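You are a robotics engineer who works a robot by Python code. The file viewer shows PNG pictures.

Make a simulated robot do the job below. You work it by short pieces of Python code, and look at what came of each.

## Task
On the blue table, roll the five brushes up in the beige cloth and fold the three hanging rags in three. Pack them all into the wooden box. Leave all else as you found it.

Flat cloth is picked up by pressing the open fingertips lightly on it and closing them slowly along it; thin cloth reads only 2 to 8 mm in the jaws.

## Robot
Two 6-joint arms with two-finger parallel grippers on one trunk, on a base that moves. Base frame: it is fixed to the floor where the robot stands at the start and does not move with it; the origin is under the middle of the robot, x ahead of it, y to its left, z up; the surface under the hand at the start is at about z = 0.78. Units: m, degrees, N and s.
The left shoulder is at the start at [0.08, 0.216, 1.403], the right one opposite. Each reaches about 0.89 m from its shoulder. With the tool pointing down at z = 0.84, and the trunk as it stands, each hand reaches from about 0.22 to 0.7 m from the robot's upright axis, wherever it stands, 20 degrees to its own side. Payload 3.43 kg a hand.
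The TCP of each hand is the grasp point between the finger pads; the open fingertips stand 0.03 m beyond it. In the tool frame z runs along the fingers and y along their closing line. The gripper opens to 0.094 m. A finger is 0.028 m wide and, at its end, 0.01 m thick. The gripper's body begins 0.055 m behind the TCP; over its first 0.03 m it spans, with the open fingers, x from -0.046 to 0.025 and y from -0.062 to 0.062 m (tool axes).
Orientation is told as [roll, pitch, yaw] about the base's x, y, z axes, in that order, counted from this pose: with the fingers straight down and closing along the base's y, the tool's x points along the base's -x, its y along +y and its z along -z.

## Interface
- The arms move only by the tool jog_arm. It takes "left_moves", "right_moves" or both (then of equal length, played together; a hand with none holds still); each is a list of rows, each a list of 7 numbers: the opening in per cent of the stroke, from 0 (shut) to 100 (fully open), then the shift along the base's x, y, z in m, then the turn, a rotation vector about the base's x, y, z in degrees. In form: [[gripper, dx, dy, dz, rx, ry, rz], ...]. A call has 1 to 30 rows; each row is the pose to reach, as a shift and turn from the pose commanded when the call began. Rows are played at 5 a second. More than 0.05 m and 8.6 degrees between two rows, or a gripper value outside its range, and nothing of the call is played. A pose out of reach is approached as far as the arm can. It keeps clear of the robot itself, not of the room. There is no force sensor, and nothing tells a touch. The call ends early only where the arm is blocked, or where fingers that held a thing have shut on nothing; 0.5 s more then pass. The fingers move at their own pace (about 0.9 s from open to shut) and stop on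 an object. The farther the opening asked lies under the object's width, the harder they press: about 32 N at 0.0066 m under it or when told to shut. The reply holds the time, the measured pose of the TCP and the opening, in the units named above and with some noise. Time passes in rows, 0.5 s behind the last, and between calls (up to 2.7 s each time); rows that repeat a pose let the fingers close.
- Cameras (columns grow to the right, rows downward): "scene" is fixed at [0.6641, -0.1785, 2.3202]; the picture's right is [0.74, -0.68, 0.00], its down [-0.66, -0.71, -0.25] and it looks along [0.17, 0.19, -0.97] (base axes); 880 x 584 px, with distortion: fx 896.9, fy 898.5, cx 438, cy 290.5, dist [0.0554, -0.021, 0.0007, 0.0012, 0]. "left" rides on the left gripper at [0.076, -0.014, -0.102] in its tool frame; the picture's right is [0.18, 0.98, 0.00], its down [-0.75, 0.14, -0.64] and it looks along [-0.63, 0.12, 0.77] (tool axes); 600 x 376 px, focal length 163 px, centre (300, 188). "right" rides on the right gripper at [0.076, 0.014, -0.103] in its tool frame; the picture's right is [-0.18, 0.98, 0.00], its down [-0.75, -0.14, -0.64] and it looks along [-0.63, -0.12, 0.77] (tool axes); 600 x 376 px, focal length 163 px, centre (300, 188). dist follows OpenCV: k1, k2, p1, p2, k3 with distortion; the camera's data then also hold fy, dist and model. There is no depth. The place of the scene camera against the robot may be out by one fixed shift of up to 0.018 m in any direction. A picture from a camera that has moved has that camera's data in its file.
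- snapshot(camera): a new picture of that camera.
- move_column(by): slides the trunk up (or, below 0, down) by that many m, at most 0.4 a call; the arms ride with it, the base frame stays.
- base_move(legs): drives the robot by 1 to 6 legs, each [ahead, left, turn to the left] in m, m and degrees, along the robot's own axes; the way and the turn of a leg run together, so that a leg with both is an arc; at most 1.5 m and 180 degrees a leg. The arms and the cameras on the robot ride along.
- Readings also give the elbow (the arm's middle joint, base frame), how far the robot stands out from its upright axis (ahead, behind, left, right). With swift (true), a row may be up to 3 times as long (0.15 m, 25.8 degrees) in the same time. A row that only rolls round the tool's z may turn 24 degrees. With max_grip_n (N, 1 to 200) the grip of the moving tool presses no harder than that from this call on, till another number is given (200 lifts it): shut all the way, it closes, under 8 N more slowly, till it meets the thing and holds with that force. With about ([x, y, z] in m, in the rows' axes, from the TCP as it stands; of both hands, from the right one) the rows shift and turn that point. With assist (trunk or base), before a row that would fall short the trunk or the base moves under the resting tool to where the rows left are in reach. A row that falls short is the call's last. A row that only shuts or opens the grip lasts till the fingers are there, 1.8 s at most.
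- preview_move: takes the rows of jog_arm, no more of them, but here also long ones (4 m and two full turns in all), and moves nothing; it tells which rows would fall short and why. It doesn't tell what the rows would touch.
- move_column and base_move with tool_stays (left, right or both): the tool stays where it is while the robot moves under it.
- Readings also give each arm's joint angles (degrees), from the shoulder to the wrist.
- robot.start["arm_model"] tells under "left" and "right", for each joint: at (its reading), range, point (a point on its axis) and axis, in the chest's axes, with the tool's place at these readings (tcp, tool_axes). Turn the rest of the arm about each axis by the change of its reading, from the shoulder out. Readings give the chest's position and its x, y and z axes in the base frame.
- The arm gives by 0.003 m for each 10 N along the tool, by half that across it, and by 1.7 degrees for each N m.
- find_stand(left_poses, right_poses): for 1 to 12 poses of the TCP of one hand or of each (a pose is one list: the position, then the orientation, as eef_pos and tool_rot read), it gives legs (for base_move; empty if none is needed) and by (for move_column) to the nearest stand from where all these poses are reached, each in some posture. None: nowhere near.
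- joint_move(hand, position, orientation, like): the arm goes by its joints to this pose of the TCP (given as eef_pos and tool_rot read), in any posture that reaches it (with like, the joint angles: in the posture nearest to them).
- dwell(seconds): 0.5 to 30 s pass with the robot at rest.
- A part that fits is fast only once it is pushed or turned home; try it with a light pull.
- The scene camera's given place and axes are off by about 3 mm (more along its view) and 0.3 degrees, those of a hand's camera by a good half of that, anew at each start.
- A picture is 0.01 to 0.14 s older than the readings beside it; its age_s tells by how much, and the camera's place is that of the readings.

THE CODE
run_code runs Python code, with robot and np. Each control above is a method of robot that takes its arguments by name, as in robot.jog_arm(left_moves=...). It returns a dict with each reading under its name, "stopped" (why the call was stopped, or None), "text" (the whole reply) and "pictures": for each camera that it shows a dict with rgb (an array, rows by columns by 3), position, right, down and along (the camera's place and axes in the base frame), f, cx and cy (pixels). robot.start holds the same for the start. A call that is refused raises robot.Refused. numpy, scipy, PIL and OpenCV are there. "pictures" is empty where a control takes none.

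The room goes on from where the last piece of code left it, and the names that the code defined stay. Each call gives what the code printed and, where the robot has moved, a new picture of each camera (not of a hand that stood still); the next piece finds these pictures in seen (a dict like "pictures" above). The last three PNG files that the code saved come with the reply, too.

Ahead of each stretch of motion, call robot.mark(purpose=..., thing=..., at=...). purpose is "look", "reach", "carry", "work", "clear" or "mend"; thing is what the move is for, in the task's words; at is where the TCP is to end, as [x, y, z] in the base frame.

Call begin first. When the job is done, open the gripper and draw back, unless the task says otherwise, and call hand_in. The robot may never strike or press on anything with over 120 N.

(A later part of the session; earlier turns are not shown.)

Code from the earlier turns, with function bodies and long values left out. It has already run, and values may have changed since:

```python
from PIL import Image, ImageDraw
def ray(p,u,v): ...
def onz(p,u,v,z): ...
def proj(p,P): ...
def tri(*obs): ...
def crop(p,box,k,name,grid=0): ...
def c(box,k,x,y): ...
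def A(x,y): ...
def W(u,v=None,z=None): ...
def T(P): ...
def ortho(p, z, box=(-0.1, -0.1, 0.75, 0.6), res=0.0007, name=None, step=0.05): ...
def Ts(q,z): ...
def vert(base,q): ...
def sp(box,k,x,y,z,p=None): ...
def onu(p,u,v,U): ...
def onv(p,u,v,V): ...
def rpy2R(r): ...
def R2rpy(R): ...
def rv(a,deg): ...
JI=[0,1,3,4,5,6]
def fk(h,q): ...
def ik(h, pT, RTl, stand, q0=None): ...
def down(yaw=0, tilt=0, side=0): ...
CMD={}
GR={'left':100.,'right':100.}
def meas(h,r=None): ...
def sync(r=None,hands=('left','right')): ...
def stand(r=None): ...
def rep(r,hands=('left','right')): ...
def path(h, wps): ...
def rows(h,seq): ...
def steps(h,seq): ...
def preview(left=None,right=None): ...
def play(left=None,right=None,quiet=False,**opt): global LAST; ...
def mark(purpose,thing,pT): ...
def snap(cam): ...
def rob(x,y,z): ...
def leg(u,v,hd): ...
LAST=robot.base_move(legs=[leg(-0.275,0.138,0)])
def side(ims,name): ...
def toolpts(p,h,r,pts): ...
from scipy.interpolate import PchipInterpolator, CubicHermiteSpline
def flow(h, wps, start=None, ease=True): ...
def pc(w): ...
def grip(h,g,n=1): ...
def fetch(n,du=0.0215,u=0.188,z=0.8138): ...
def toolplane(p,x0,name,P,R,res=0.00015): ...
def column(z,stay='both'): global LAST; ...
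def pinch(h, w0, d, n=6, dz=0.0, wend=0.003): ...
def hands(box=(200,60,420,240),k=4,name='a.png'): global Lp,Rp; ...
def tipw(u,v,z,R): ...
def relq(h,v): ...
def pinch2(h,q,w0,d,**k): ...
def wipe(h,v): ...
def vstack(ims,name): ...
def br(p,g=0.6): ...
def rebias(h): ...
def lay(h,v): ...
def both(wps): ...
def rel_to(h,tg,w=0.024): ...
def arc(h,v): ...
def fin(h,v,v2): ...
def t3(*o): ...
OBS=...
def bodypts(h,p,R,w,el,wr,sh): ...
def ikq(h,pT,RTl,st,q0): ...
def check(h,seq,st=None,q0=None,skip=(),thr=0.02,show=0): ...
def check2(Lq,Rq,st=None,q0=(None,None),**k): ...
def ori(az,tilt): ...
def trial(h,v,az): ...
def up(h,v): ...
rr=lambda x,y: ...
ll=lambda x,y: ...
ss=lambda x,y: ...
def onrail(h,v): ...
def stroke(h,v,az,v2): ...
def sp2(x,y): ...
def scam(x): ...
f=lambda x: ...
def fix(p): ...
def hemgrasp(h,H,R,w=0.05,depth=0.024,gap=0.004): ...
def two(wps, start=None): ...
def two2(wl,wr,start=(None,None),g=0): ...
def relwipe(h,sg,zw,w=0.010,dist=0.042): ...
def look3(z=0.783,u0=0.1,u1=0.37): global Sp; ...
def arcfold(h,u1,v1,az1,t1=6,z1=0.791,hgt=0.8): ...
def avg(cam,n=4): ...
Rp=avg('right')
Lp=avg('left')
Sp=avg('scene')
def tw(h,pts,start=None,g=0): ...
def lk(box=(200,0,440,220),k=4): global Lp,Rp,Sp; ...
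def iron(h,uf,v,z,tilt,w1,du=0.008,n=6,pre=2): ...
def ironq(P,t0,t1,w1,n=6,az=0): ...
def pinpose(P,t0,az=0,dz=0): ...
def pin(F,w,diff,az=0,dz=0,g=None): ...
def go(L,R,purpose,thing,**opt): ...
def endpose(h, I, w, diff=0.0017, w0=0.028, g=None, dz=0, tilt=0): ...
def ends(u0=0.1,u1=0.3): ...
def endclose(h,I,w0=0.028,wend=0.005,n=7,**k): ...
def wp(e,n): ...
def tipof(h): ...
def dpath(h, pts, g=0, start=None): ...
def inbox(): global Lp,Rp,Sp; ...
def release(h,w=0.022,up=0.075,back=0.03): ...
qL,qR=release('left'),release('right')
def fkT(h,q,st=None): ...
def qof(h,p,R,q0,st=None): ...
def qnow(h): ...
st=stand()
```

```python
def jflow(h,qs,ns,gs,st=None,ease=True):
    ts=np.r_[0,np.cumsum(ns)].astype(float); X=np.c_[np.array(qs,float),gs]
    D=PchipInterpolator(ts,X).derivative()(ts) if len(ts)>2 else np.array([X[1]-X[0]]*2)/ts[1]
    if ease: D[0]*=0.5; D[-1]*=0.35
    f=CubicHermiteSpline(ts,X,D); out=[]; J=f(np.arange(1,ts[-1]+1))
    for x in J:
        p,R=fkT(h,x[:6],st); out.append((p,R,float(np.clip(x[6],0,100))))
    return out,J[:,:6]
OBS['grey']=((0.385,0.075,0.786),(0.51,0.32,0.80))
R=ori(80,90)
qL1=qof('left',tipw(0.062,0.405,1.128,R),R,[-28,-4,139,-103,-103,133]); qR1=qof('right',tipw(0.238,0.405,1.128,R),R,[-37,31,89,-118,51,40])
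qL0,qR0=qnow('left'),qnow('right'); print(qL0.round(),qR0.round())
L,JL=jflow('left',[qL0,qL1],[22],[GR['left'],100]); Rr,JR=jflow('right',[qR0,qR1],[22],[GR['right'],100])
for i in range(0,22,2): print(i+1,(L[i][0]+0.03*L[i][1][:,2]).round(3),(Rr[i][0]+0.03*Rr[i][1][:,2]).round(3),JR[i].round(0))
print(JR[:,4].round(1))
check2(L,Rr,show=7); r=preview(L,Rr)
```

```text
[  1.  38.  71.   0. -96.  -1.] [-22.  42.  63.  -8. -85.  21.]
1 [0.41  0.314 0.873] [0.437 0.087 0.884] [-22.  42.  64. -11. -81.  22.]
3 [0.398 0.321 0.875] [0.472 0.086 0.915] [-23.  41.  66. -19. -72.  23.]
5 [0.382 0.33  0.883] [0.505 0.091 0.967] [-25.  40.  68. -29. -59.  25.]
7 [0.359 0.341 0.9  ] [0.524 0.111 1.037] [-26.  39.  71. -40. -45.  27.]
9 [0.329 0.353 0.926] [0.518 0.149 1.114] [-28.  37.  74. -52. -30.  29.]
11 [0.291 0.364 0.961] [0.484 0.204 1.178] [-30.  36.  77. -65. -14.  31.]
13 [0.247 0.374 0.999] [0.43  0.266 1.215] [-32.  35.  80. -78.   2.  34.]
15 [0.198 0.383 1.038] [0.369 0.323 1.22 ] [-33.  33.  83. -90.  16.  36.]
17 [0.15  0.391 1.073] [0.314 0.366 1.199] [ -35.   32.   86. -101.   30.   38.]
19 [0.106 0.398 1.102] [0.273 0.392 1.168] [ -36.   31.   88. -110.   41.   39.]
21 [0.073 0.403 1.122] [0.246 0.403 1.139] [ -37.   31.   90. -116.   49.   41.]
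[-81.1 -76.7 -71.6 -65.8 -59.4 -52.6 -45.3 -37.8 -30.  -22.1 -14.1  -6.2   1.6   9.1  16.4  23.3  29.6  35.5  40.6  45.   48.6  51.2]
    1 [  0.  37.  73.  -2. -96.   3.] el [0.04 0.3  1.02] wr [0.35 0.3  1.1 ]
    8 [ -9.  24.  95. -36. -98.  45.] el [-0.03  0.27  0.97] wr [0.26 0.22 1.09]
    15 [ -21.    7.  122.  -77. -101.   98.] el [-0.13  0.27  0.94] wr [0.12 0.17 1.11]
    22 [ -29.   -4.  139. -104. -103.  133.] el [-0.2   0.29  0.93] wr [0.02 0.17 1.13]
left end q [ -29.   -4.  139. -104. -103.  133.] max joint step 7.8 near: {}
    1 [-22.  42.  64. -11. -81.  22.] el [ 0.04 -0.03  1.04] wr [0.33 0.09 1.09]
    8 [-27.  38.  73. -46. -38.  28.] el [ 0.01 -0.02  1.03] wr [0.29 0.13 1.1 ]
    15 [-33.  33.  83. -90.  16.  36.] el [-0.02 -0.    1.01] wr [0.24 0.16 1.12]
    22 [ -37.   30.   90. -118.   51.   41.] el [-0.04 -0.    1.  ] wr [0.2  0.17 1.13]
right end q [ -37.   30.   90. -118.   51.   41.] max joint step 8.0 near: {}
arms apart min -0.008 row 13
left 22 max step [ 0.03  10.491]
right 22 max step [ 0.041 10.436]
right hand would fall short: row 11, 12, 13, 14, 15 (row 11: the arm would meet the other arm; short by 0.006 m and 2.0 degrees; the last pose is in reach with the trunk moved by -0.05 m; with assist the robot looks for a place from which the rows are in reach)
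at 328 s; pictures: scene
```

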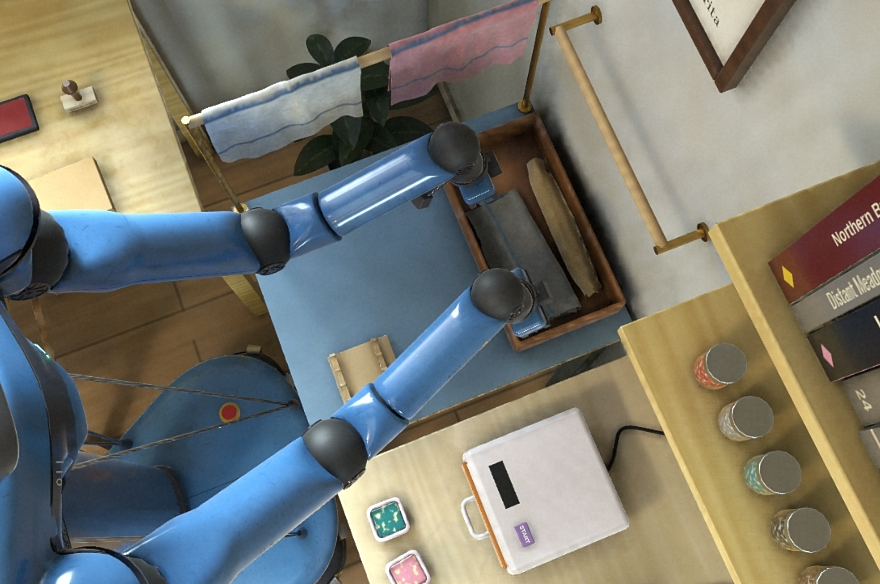

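```python
qLm=np.array([-8,8,122,-48,-100,68.]); qRm=np.array([-22,33,84,-52,-34,28.])
L,JL=jflow('left',[qL0,qLm,qL1],[13,16],[GR['left'],60,100]); Rr,JR=jflow('right',[qR0,qRm,qR1],[12,17],[GR['right'],55,100])
for i in range(0,29,2): print(i+1,(L[i][0]+0.03*L[i][1][:,2]).round(3),(Rr[i][0]+0.03*Rr[i][1][:,2]).round(3),JR[i].round(0))
print(JR[:,4].round(1))
check2(L,Rr,show=7); r=preview(L,Rr)
```

```text
1 [0.408 0.317 0.874] [0.433 0.083 0.882] [-22.  41.  65. -10. -82.  21.]
3 [0.391 0.331 0.877] [0.459 0.071 0.907] [-22.  40.  68. -16. -76.  22.]
5 [0.367 0.348 0.886] [0.486 0.057 0.946] [-22.  38.  72. -23. -68.  23.]
7 [0.335 0.366 0.902] [0.507 0.045 0.998] [-22.  36.  77. -31. -58.  25.]
9 [0.3   0.384 0.923] [0.517 0.039 1.057] [-22.  35.  80. -40. -49.  26.]
11 [0.264 0.399 0.947] [0.517 0.043 1.112] [-22.  33.  83. -48. -39.  27.]
13 [0.235 0.411 0.968] [0.51  0.057 1.157] [-22.  33.  85. -56. -29.  29.]
15 [0.21  0.419 0.989] [0.493 0.092 1.198] [-23.  32.  86. -65. -19.  30.]
17 [0.184 0.423 1.012] [0.464 0.146 1.228] [-25.  32.  87. -74.  -7.  32.]
19 [0.158 0.424 1.037] [0.424 0.209 1.241] [-27.  31.  88. -83.   5.  34.]
21 [0.132 0.422 1.062] [0.379 0.273 1.234] [-29.  31.  89. -93.  17.  36.]
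23 [0.108 0.419 1.085] [0.333 0.327 1.212] [ -31.   31.   89. -101.   28.   37.]
25 [0.087 0.414 1.104] [0.292 0.366 1.181] [ -34.   31.   90. -109.   38.   39.]
27 [0.071 0.41  1.119] [0.259 0.392 1.151] [ -36.   30.   90. -115.   46.   40.]
29 [0.062 0.405 1.128] [0.238 0.405 1.128] [ -37.   30.   90. -118.   51.   41.]
[-82.3 -79.4 -76.  -72.1 -67.8 -63.2 -58.4 -53.5 -48.5 -43.5 -38.7 -34.  -29.2 -24.  -18.5 -12.8  -6.9  -0.8   5.2  11.3  17.2  22.9  28.3  33.4  38.1  42.3
  45.9  48.9  51.2]
    1 [  1.  37.  74.  -2. -96.   2.] el [0.04 0.3  1.02] wr [0.35 0.31 1.1 ]
    8 [ -4.  18. 105. -28. -98.  40.] el [-0.06  0.29  0.96] wr [0.23 0.27 1.1 ]
    15 [ -10.    6.  125.  -56. -101.   78.] el [-0.14  0.29  0.93] wr [0.12 0.24 1.12]
    22 [ -21.   -1.  135.  -85. -102.  112.] el [-0.18  0.29  0.93] wr [0.06 0.2  1.12]
    29 [ -29.   -4.  139. -104. -103.  133.] el [-0.2   0.29  0.93] wr [0.02 0.17 1.13]
left end q [ -29.   -4.  139. -104. -103.  133.] max joint step 6.1 near: {'white': (0.016, 'finger', 19)}
    1 [-22.  41.  65. -10. -82.  21.] el [ 0.04 -0.03  1.04] wr [0.33 0.09 1.09]
    8 [-22.  35.  79. -35. -53.  25.] el [ 0.01 -0.04  1.02] wr [0.3  0.07 1.11]
    15 [-23.  32.  86. -65. -19.  30.] el [-0.   -0.04  1.  ] wr [0.27 0.07 1.12]
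    22 [-30.  31.  89. -97.  23.  37.] el [-0.02 -0.02  1.  ] wr [0.23 0.13 1.13]
    29 [ -37.   30.   90. -118.   51.   41.] el [-0.04 -0.    1.  ] wr [0.2  0.17 1.13]
right end q [ -37.   30.   90. -118.   51.   41.] max joint step 6.1 near: {}
arms apart min 0.029 row 29
left 29 max step [0.022 8.007]
right 29 max step [0.036 7.77 ]
every row is in reach
at 328 s; pictures: scene
```

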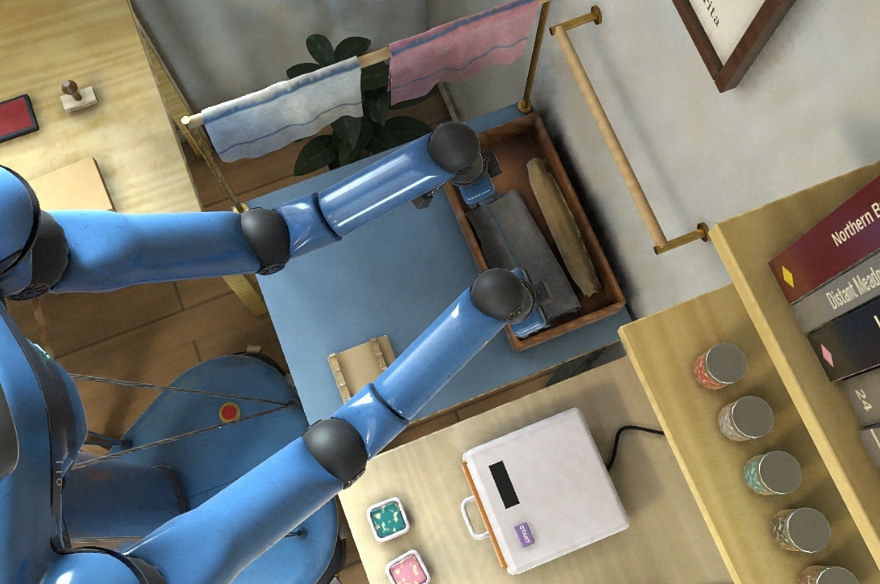

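```python
def cross(J):
    k=np.where(np.sign(J[:-1,4])!=np.sign(J[1:,4]))[0]
    return [(int(i+1),round(float(J[i,4]/(J[i,4]-J[i+1,4])),2)) for i in k]
qLm=np.array([-11,7,123,-48,-100,68.])
best=None
for q5 in np.arange(-40,-30,0.5):
    qRm=np.array([-21,28,95,-52,q5,28.])
    Rr,JR=jflow('right',[qR0,qRm,qR1],[12,17],[GR['right'],55,100]); f=cross(JR)[0][1]; sc=min(abs(f-.25),abs(f-.75))
    if best is None or sc<best[0]: best=(sc,q5,Rr,JR)
_,q5,Rr,JR=best; print(q5,cross(JR))
L,JL=jflow('left',[qL0,qLm,qL1],[13,16],[GR['left'],60,100])
check2(L,Rr,thr=0.04)
go(L,Rr,'reach','white rag on its rail',max_grip_n=200)
def both2(k=1.6):
    global Lp,Rp,Sp
    Rp=avg('right',2);Lp=avg('left',2);Sp=avg('scene',2)
    vstack([Image.fromarray(p['rgb']).resize((int(600*k*1.5),int(376*k*1.5)),Image.BICUBIC) for p in (Lp,Rp)],'a.png')
both2()
```

```text
-38.5 [(18, 0.74)]
left end q [ -29.   -4.  139. -104. -103.  133.] max joint step 6.1 near: {'boxF': (0.028, 'finger', 3), 'white': (0.029, 'finger', 22)}
right end q [ -37.   30.   90. -118.   51.   41.] max joint step 6.4 near: {'boxR': (0.036, 'finger', 1), 'shelf': (0.002, 'finger', 13)}
arms apart min 0.029 row 29
t 336.0 stopped None
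  left [0.0572 0.3757 1.1284] err mm [0.4 0.3 0.4] deg [0.1 0.1 0.4] w 0.0917 q [-28.8, -3.4, 0.0, 139.1, -104.2, -103.3, 132.6]
  right [0.2326 0.3751 1.1296] err mm [-0.2 -0.4  1.6] deg [ 0.2  0.2 -0.1] w 0.094 q [-37.0, 30.4, 0.0, 90.6, -118.6, 51.2, 41.3]
at 336 s; pictures: scene, right, left, a.png
```

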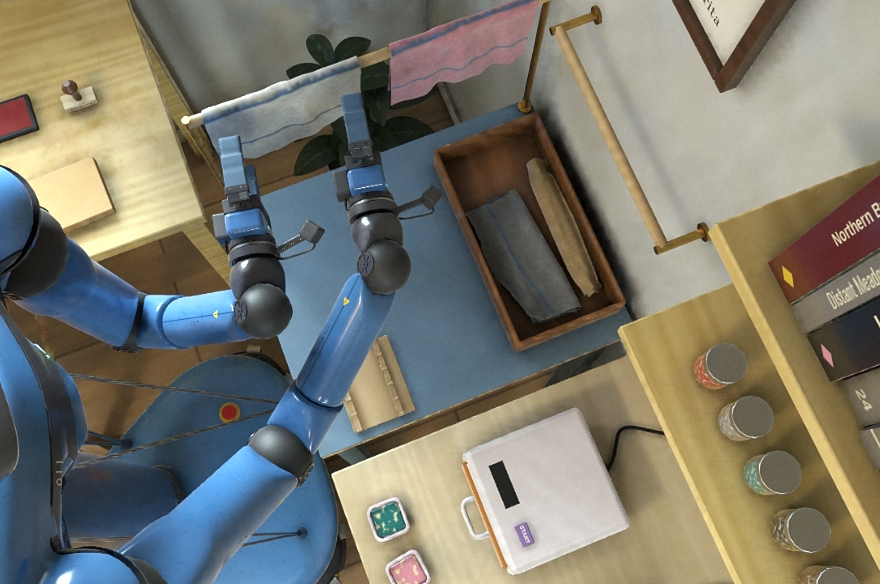

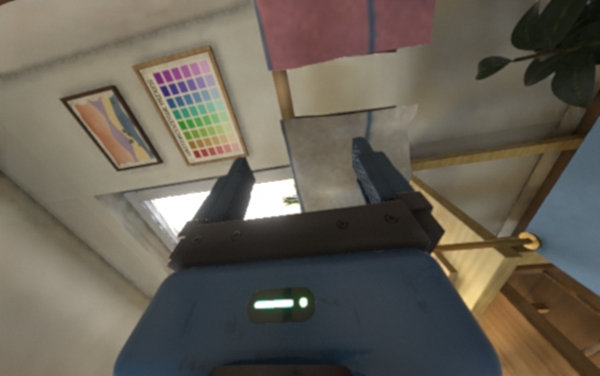

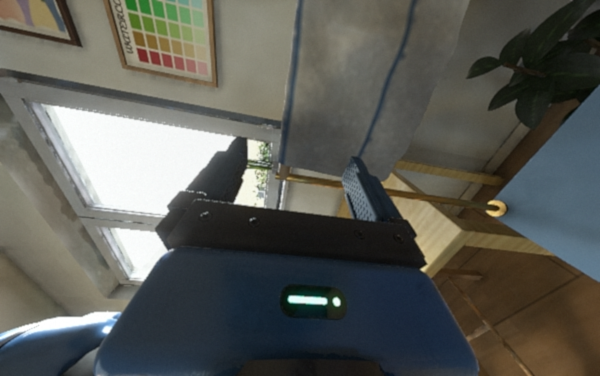

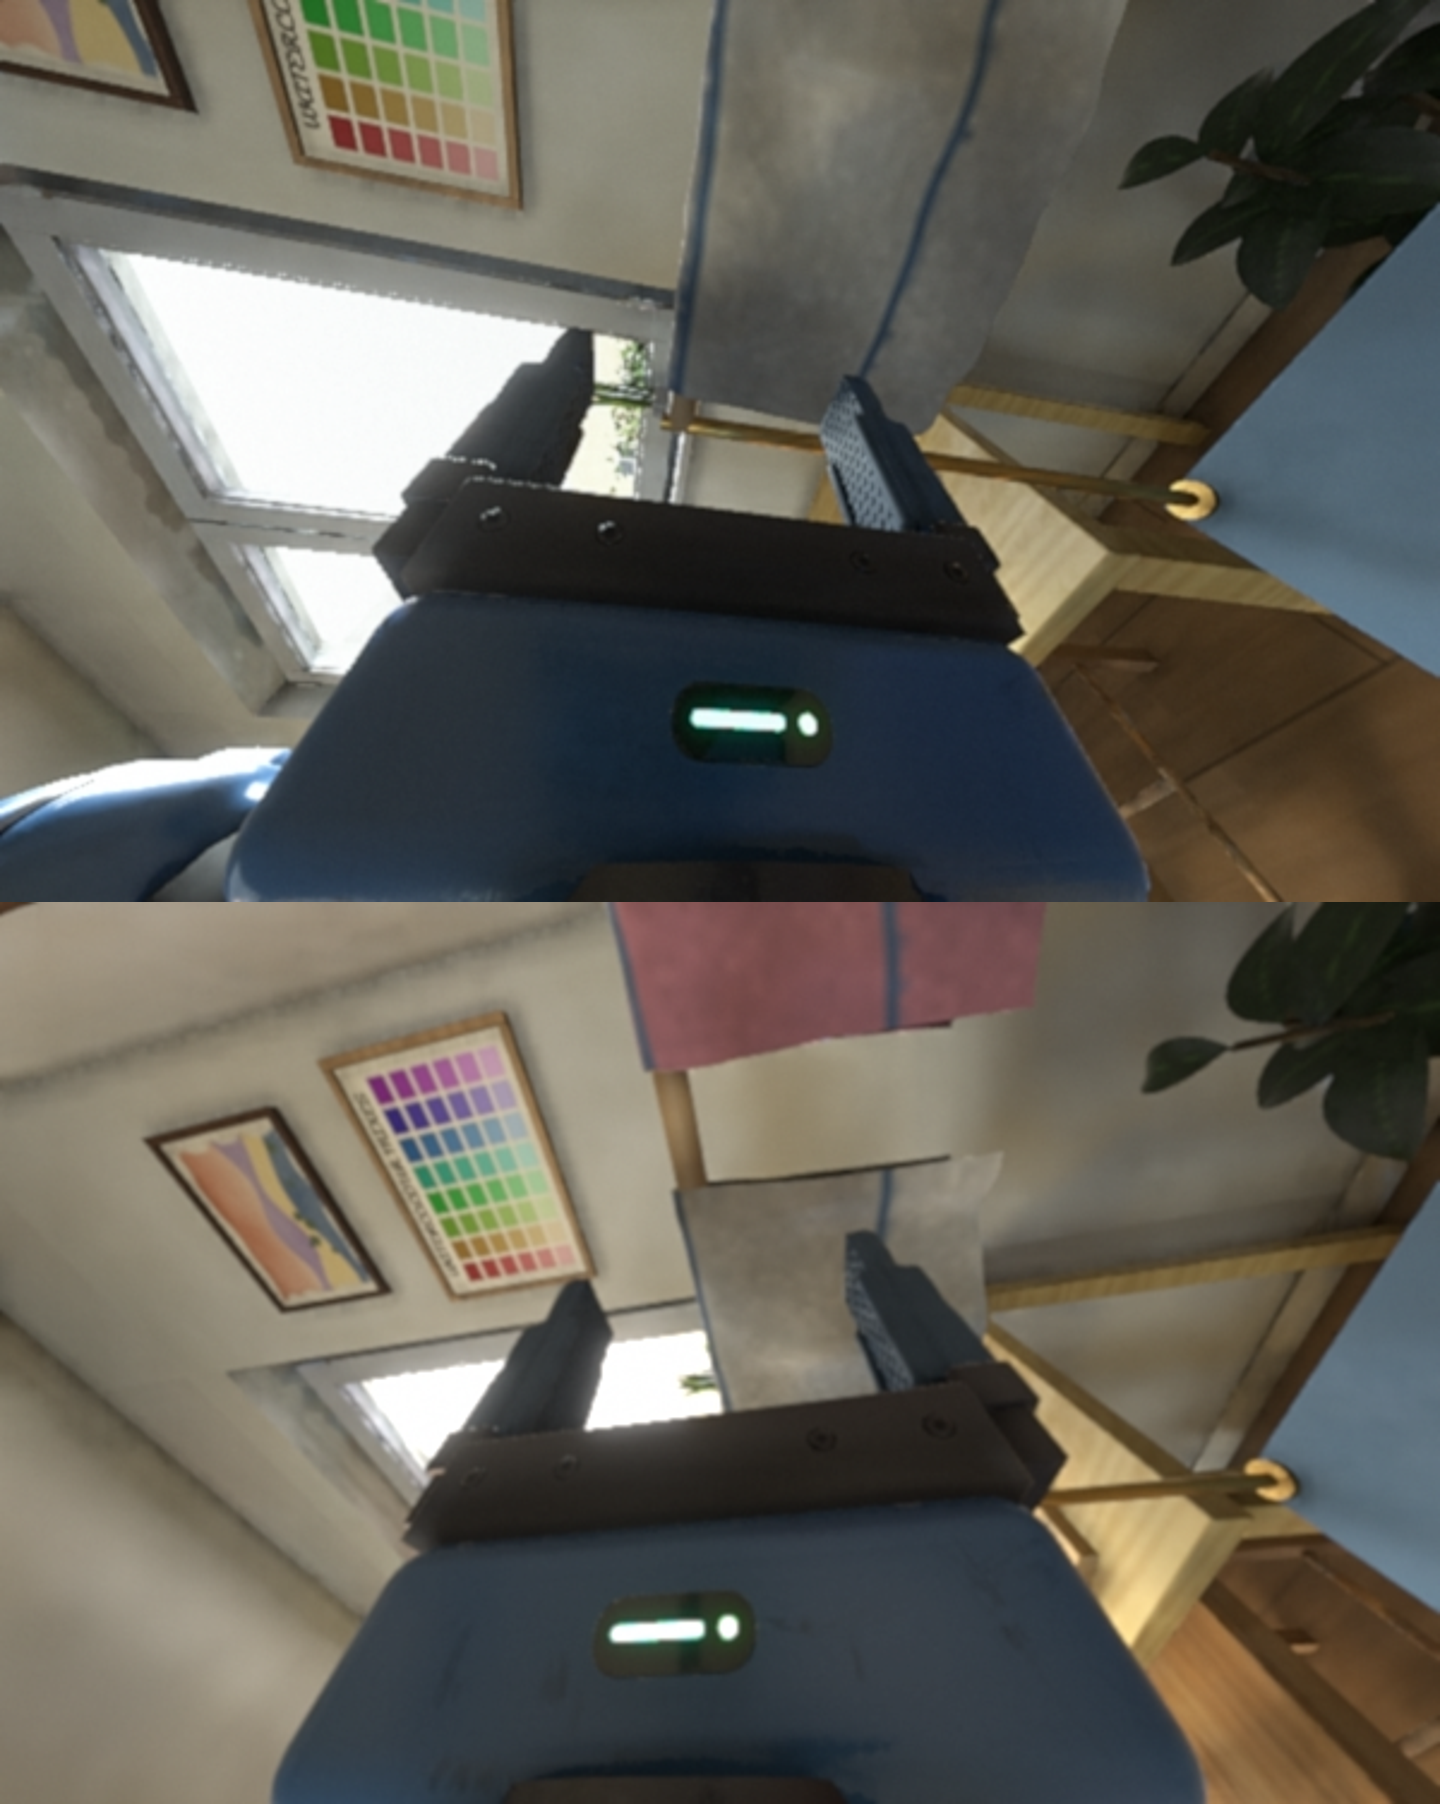

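```python
crop(br(Rp),(255,30,455,160),9,'a.png',10)
crop(br(Lp),(255,90,435,200),10,'b.png',10)
crop(br(Sp),(170,40,410,180),7,'c.png',10)
```

```text
at 336 s; pictures: a.png, b.png, c.png
```

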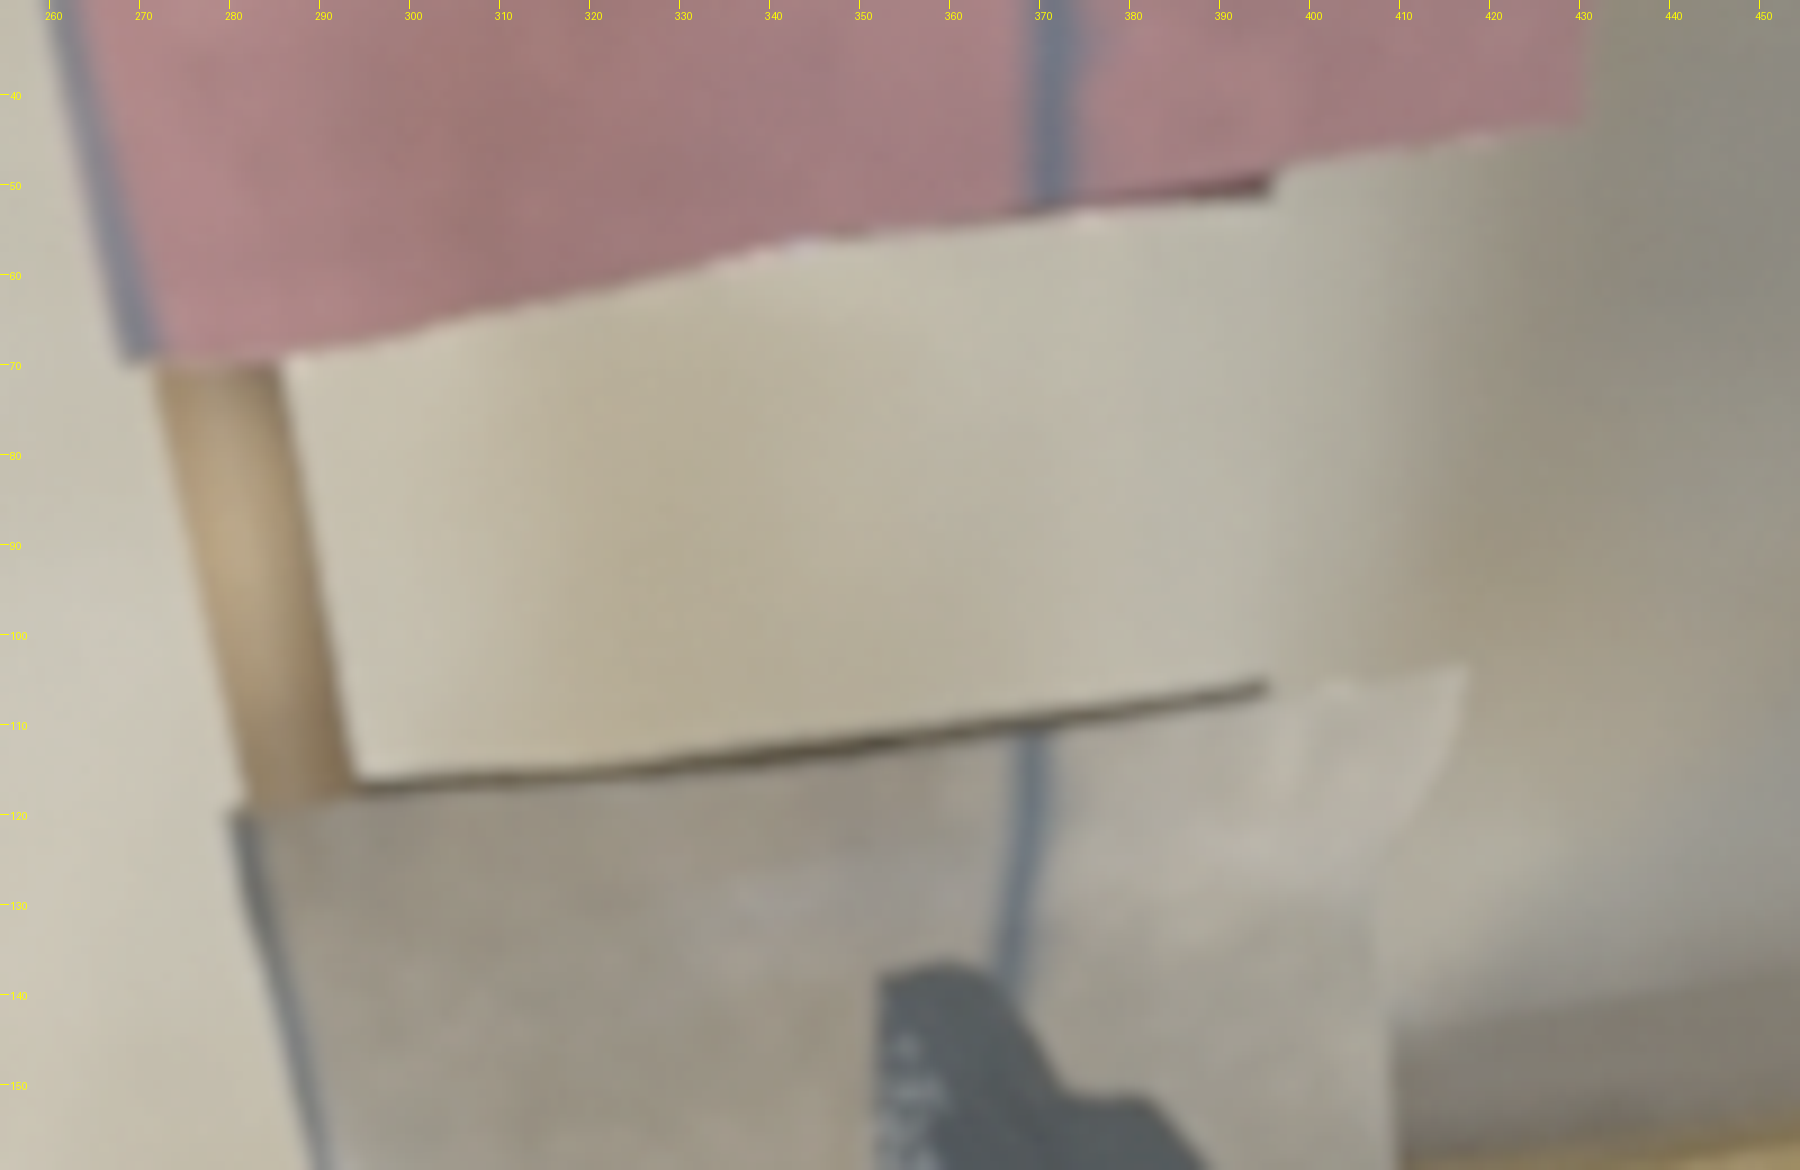

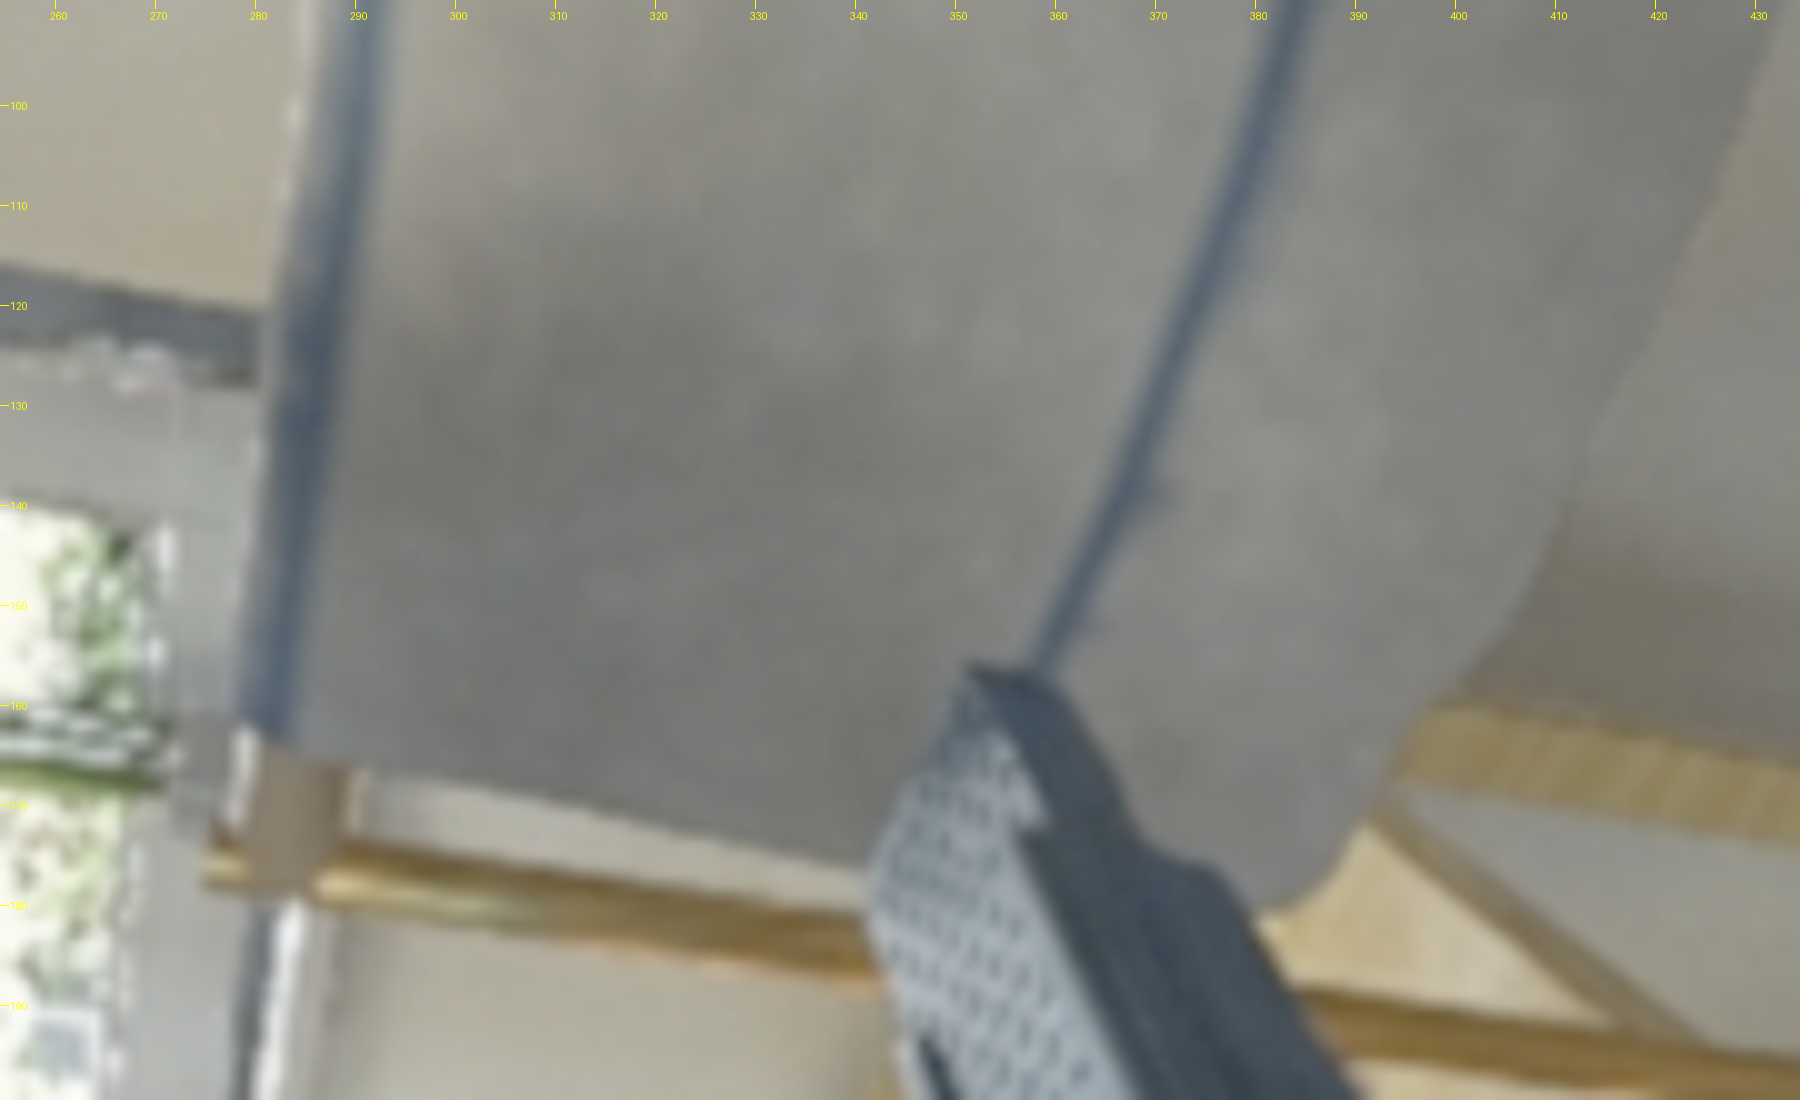

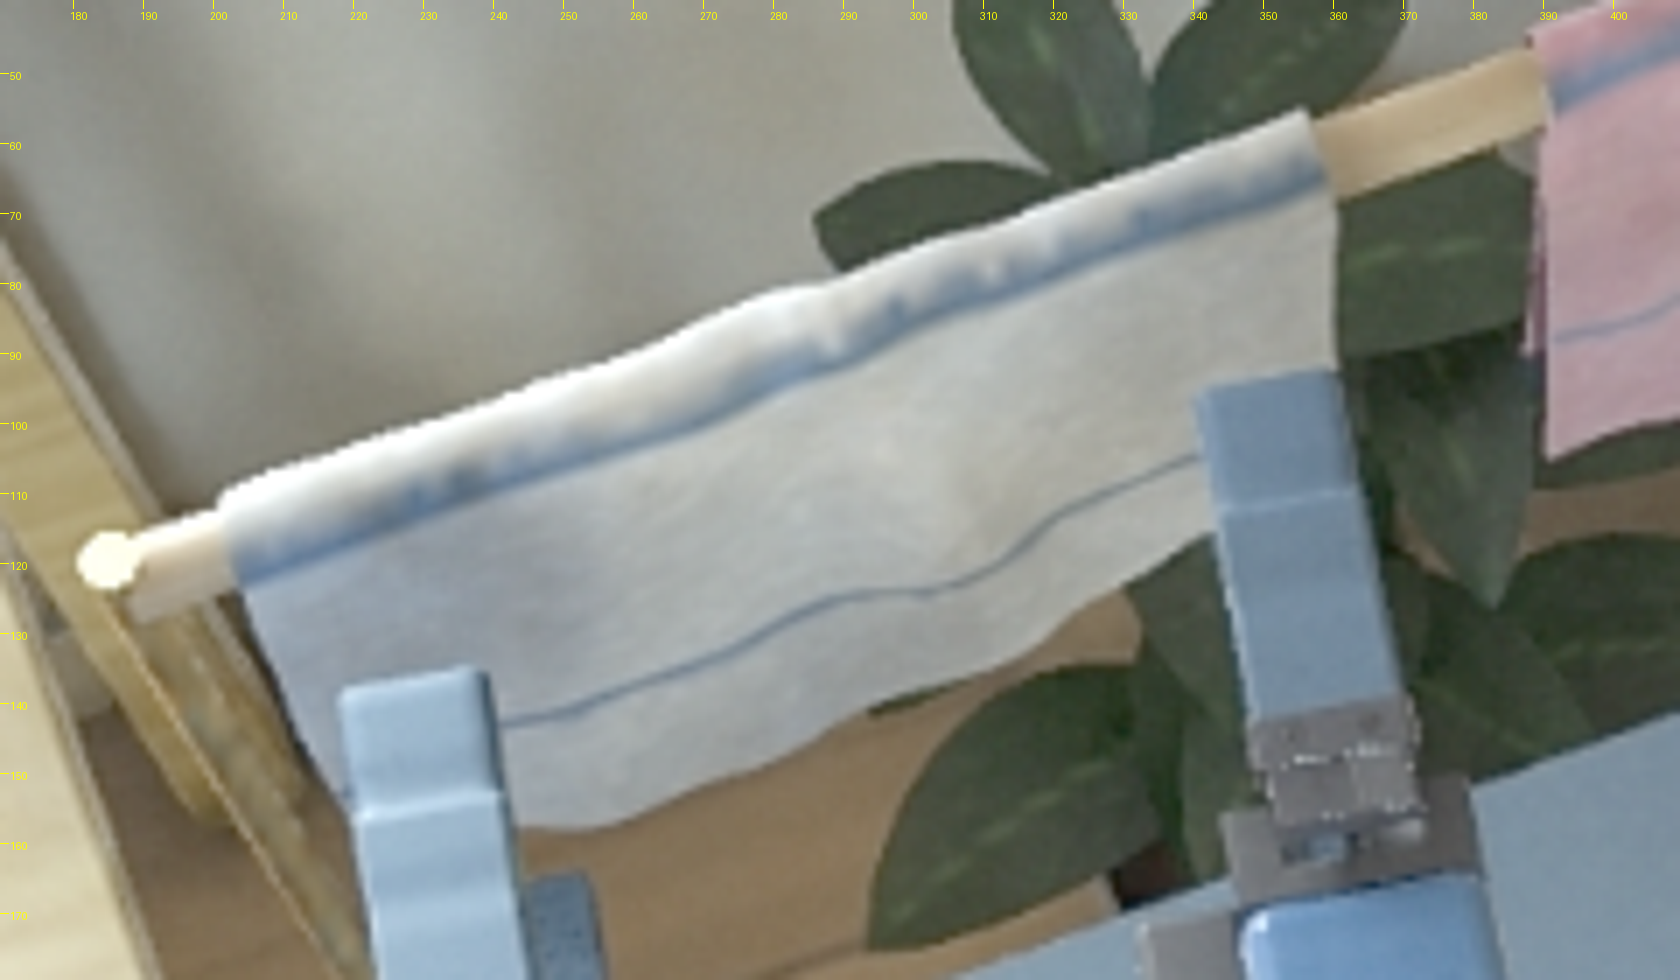

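```python
print('rail axis mid-gap (white far edge)',t3((Rp,288,118),(Sp,358.3,62.3)))
print('rail axis at pink near edge',t3((Rp,278.5,69.5),(Sp,389,52)))
print('rail axis near end',t3((Lp,284.5,165),(Sp,202,118.5)))
print('white far corner',t3((Rp,417.5,103.5),(Sp,362.3,115.5)))
print('white near corner',t3((Lp,385,180),(Sp,221.5,160)))
print('pink near corner',t3((Rp,431,43),(Sp,390.3,105)))
print('pink back near corner',t3((Rp,396,51.5),(Sp,387.3,90.5)))
for v in (0.467,0.47):
  print(v,'rail top/bot R',onv(Rp,277,94,v).round(4),onv(Rp,290,92,v).round(4),'cloth top R',onv(Rp,279.3,120,v).round(4),onv(Rp,288.5,157,v).round(4),'L',onv(Lp,277.3,160,v).round(4),onv(Lp,284,100,v).round(4),onv(Lp,300,0,v).round(4),'pink',onv(Rp,267,69,v).round(4))
print('white back hem',onv(Rp,395.5,105.5,0.475).round(4),onv(Rp,395.5,105.5,0.485).round(4))
```

```text
rail axis mid-gap (white far edge) (array([0.2688, 0.4679, 1.1407]), [0.0003, 0.0003])
rail axis at pink near edge (array([0.3159, 0.4677, 1.1402]), [0.0003, 0.0003])
rail axis near end (array([0.0321, 0.4622, 1.1434]), [0.0007, 0.0007])
white far corner (array([0.259 , 0.4538, 1.0047]), [0.0012, 0.0012])
white near corner (array([0.0287, 0.4656, 0.9976]), [0.0025, 0.0025])
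pink near corner (array([0.307 , 0.457 , 0.9994]), [0.0008, 0.0008])
pink back near corner (array([0.3081, 0.4704, 1.0232]), [0.0007, 0.0007])
0.467 rail top/bot R [0.2952 0.467  1.1472] [0.2944 0.467  1.1328] cloth top R [0.2689 0.467  1.1513] [0.2228 0.467  1.1505] L [0.0348 0.467  1.1536] [0.1056 0.467  1.1541] [0.1842 0.467  1.1505] pink [0.3187 0.467  1.1517]
0.47 rail top/bot R [0.2953 0.47   1.1477] [0.2945 0.47   1.133 ] cloth top R [0.2686 0.47   1.1518] [0.2218 0.47   1.151 ] L [0.0336 0.47   1.1538] [0.1055 0.47   1.1542] [0.1852 0.47   1.1506] pink [0.3192 0.47   1.1523]
white back hem [0.2592 0.475  1.0169] [0.2578 0.485  1.0123]
at 336 s; pictures: none, as the robot has not moved
```

```python
def go(L,R,purpose,thing,skip=('table',),clear=0.004,**opt):
    for h,q in (('left',L),('right',R)):
        if q:
            s=steps(h,q); assert s[0]<0.0499 and s[1]<8.58,(h,s)
            _,allp=check(h,q,skip=skip)
            for n,(a,b) in OBS.items():
                if n in skip: continue
                for P,rad in allp:
                    d=np.maximum(np.array(a)-P,P-np.array(b)); d=np.linalg.norm(np.maximum(d,0),axis=1)+np.minimum(d.max(1),0)-rad
                    assert d.min()>clear,('too near',h,n,d.min())
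    kw={h+'_moves':rows(h,q) for h,q in (('left',L),('right',R)) if q}
    t=robot.preview_move(**kw)['text']; assert 'every row' in t,t
    mark(purpose,thing,(R or L)[-1][0]); return play(L,R,**opt)
R=ori(80,90)
def tp(u,v,z): return tipw(u+(v-0.497)*np.tan(np.radians(10))*0.5,v,z,R)
Q={h:flow(h,[(tp(u,0.485,1.115),R,100,4),(tp(u,0.498,1.108),R,100,2),(tp(u,0.498,z),R,100,2)]) for h,u,z in (('left',0.070,1.1012),('right',0.245,1.1003))}
go(Q['left'],Q['right'],'work','white rag: draw its front flap lower on the rail',skip=('table','white','rail'))
both2()
```

```text
left end q [ -8. -10. 140. -89. -89. 141.] max joint step 5.4 near: {}
right end q [ -44.   40.   69. -113.   40.   29.] max joint step 5.2 near: {}
t 337.9 stopped None
  left [0.0649 0.4682 1.1045] err mm [-0.  -0.2  3.3] deg [0.3 0.  0.3] w 0.0932 q [-8.0, -9.9, 0.0, 139.9, -89.2, -88.7, 140.0]
  right [0.2391 0.4681 1.1042] err mm [-0.8 -0.3  3.9] deg [ 0.1 -0.1  0.1] w 0.094 q [-44.0, 39.8, 0.0, 68.9, -113.5, 40.2, 29.6]
at 338 s; pictures: scene, right, left, a.png
```

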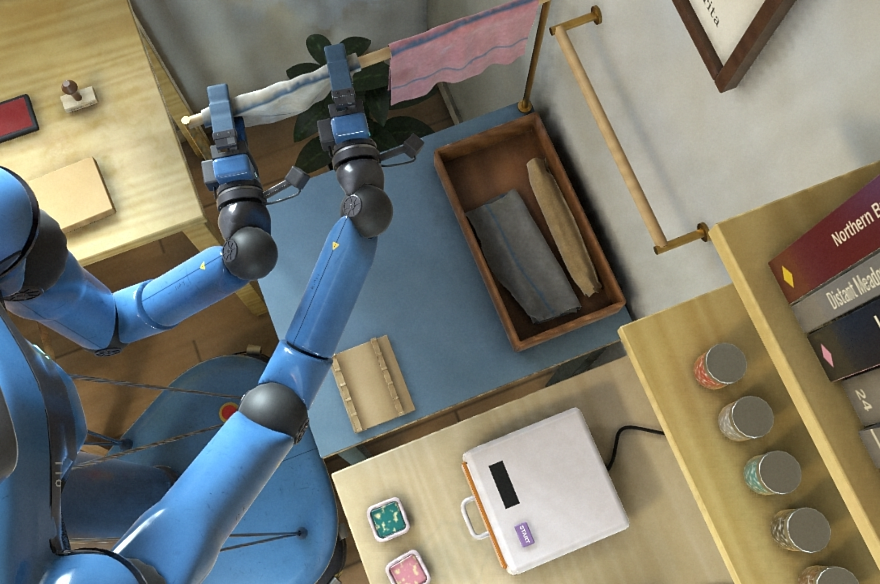

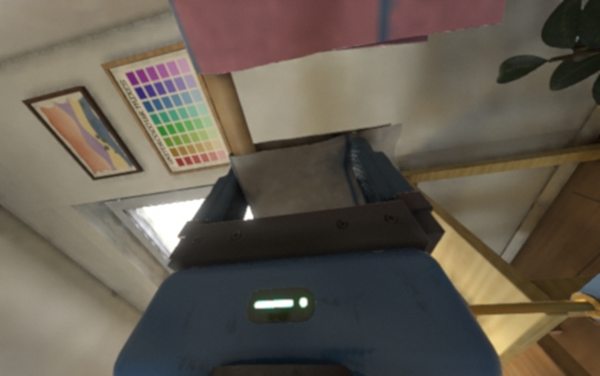

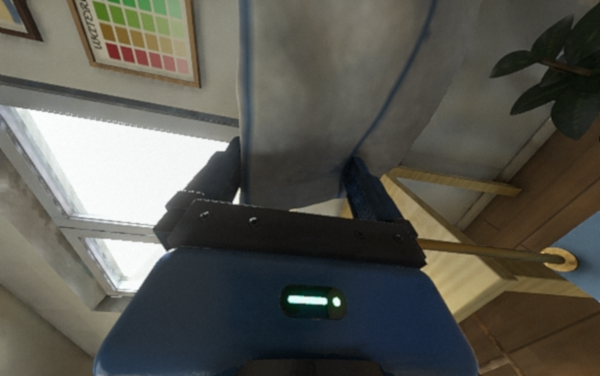

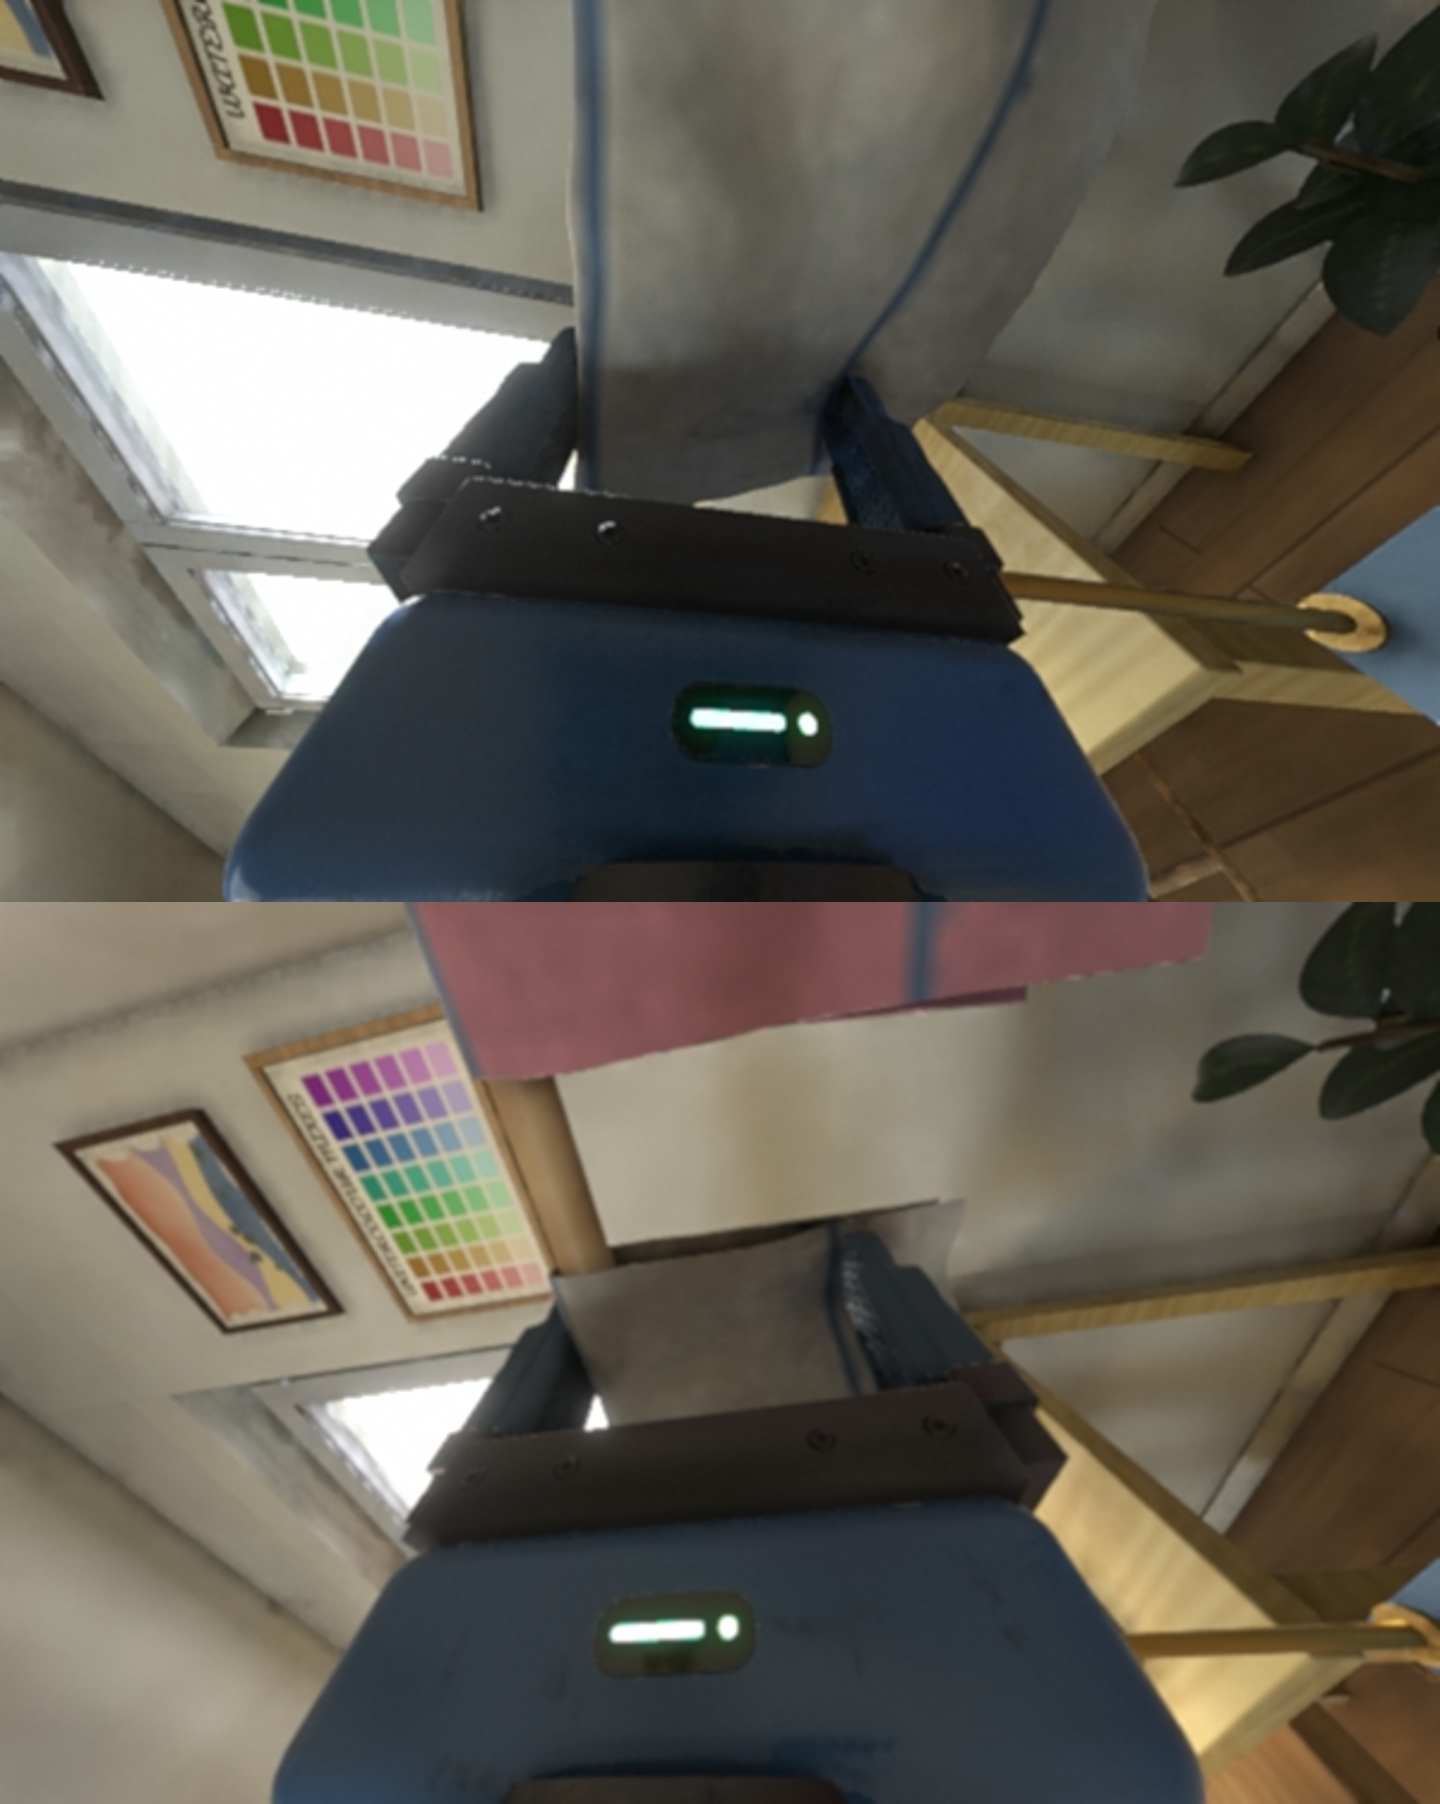

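```python
Q={}
for h,u in (('left',0.070),('right',0.245)):
    z=1.1028
    Q[h]=flow(h,[(tp(u,0.495,z),R,100,1),(tp(u,0.478,z),R,100,4),(tp(u,0.477,z+0.009),R,100,2),(tp(u,0.452,z+0.012),R,100,2),(tp(u,0.425,z+0.004),R,pc(0.085),3)])
go(Q['left'],Q['right'],'work','white rag: draw its front flap lower on the rail',skip=('table','white','rail'))
both2()
```

```text
left end q [ -25.   -7.  138. -100. -101.  138.] max joint step 3.4 near: {}
right end q [ -39.   31.   85. -116.   48.   36.] max joint step 3.3 near: {}
t 341.2 stopped None
  left [0.0589 0.3959 1.1066] err mm [ 0.5  0.4 -0.2] deg [0.1 0.1 0.3] w 0.0846 q [-24.7, -7.2, 0.0, 138.0, -100.2, -101.3, 138.1]
  right [0.2333 0.3956 1.1086] err mm [-0.1  0.1  1.8] deg [-0.1  0.   0. ] w 0.085 q [-38.7, 31.2, 0.0, 85.4, -116.9, 48.1, 37.1]
at 342 s; pictures: scene, right, left, a.png
```

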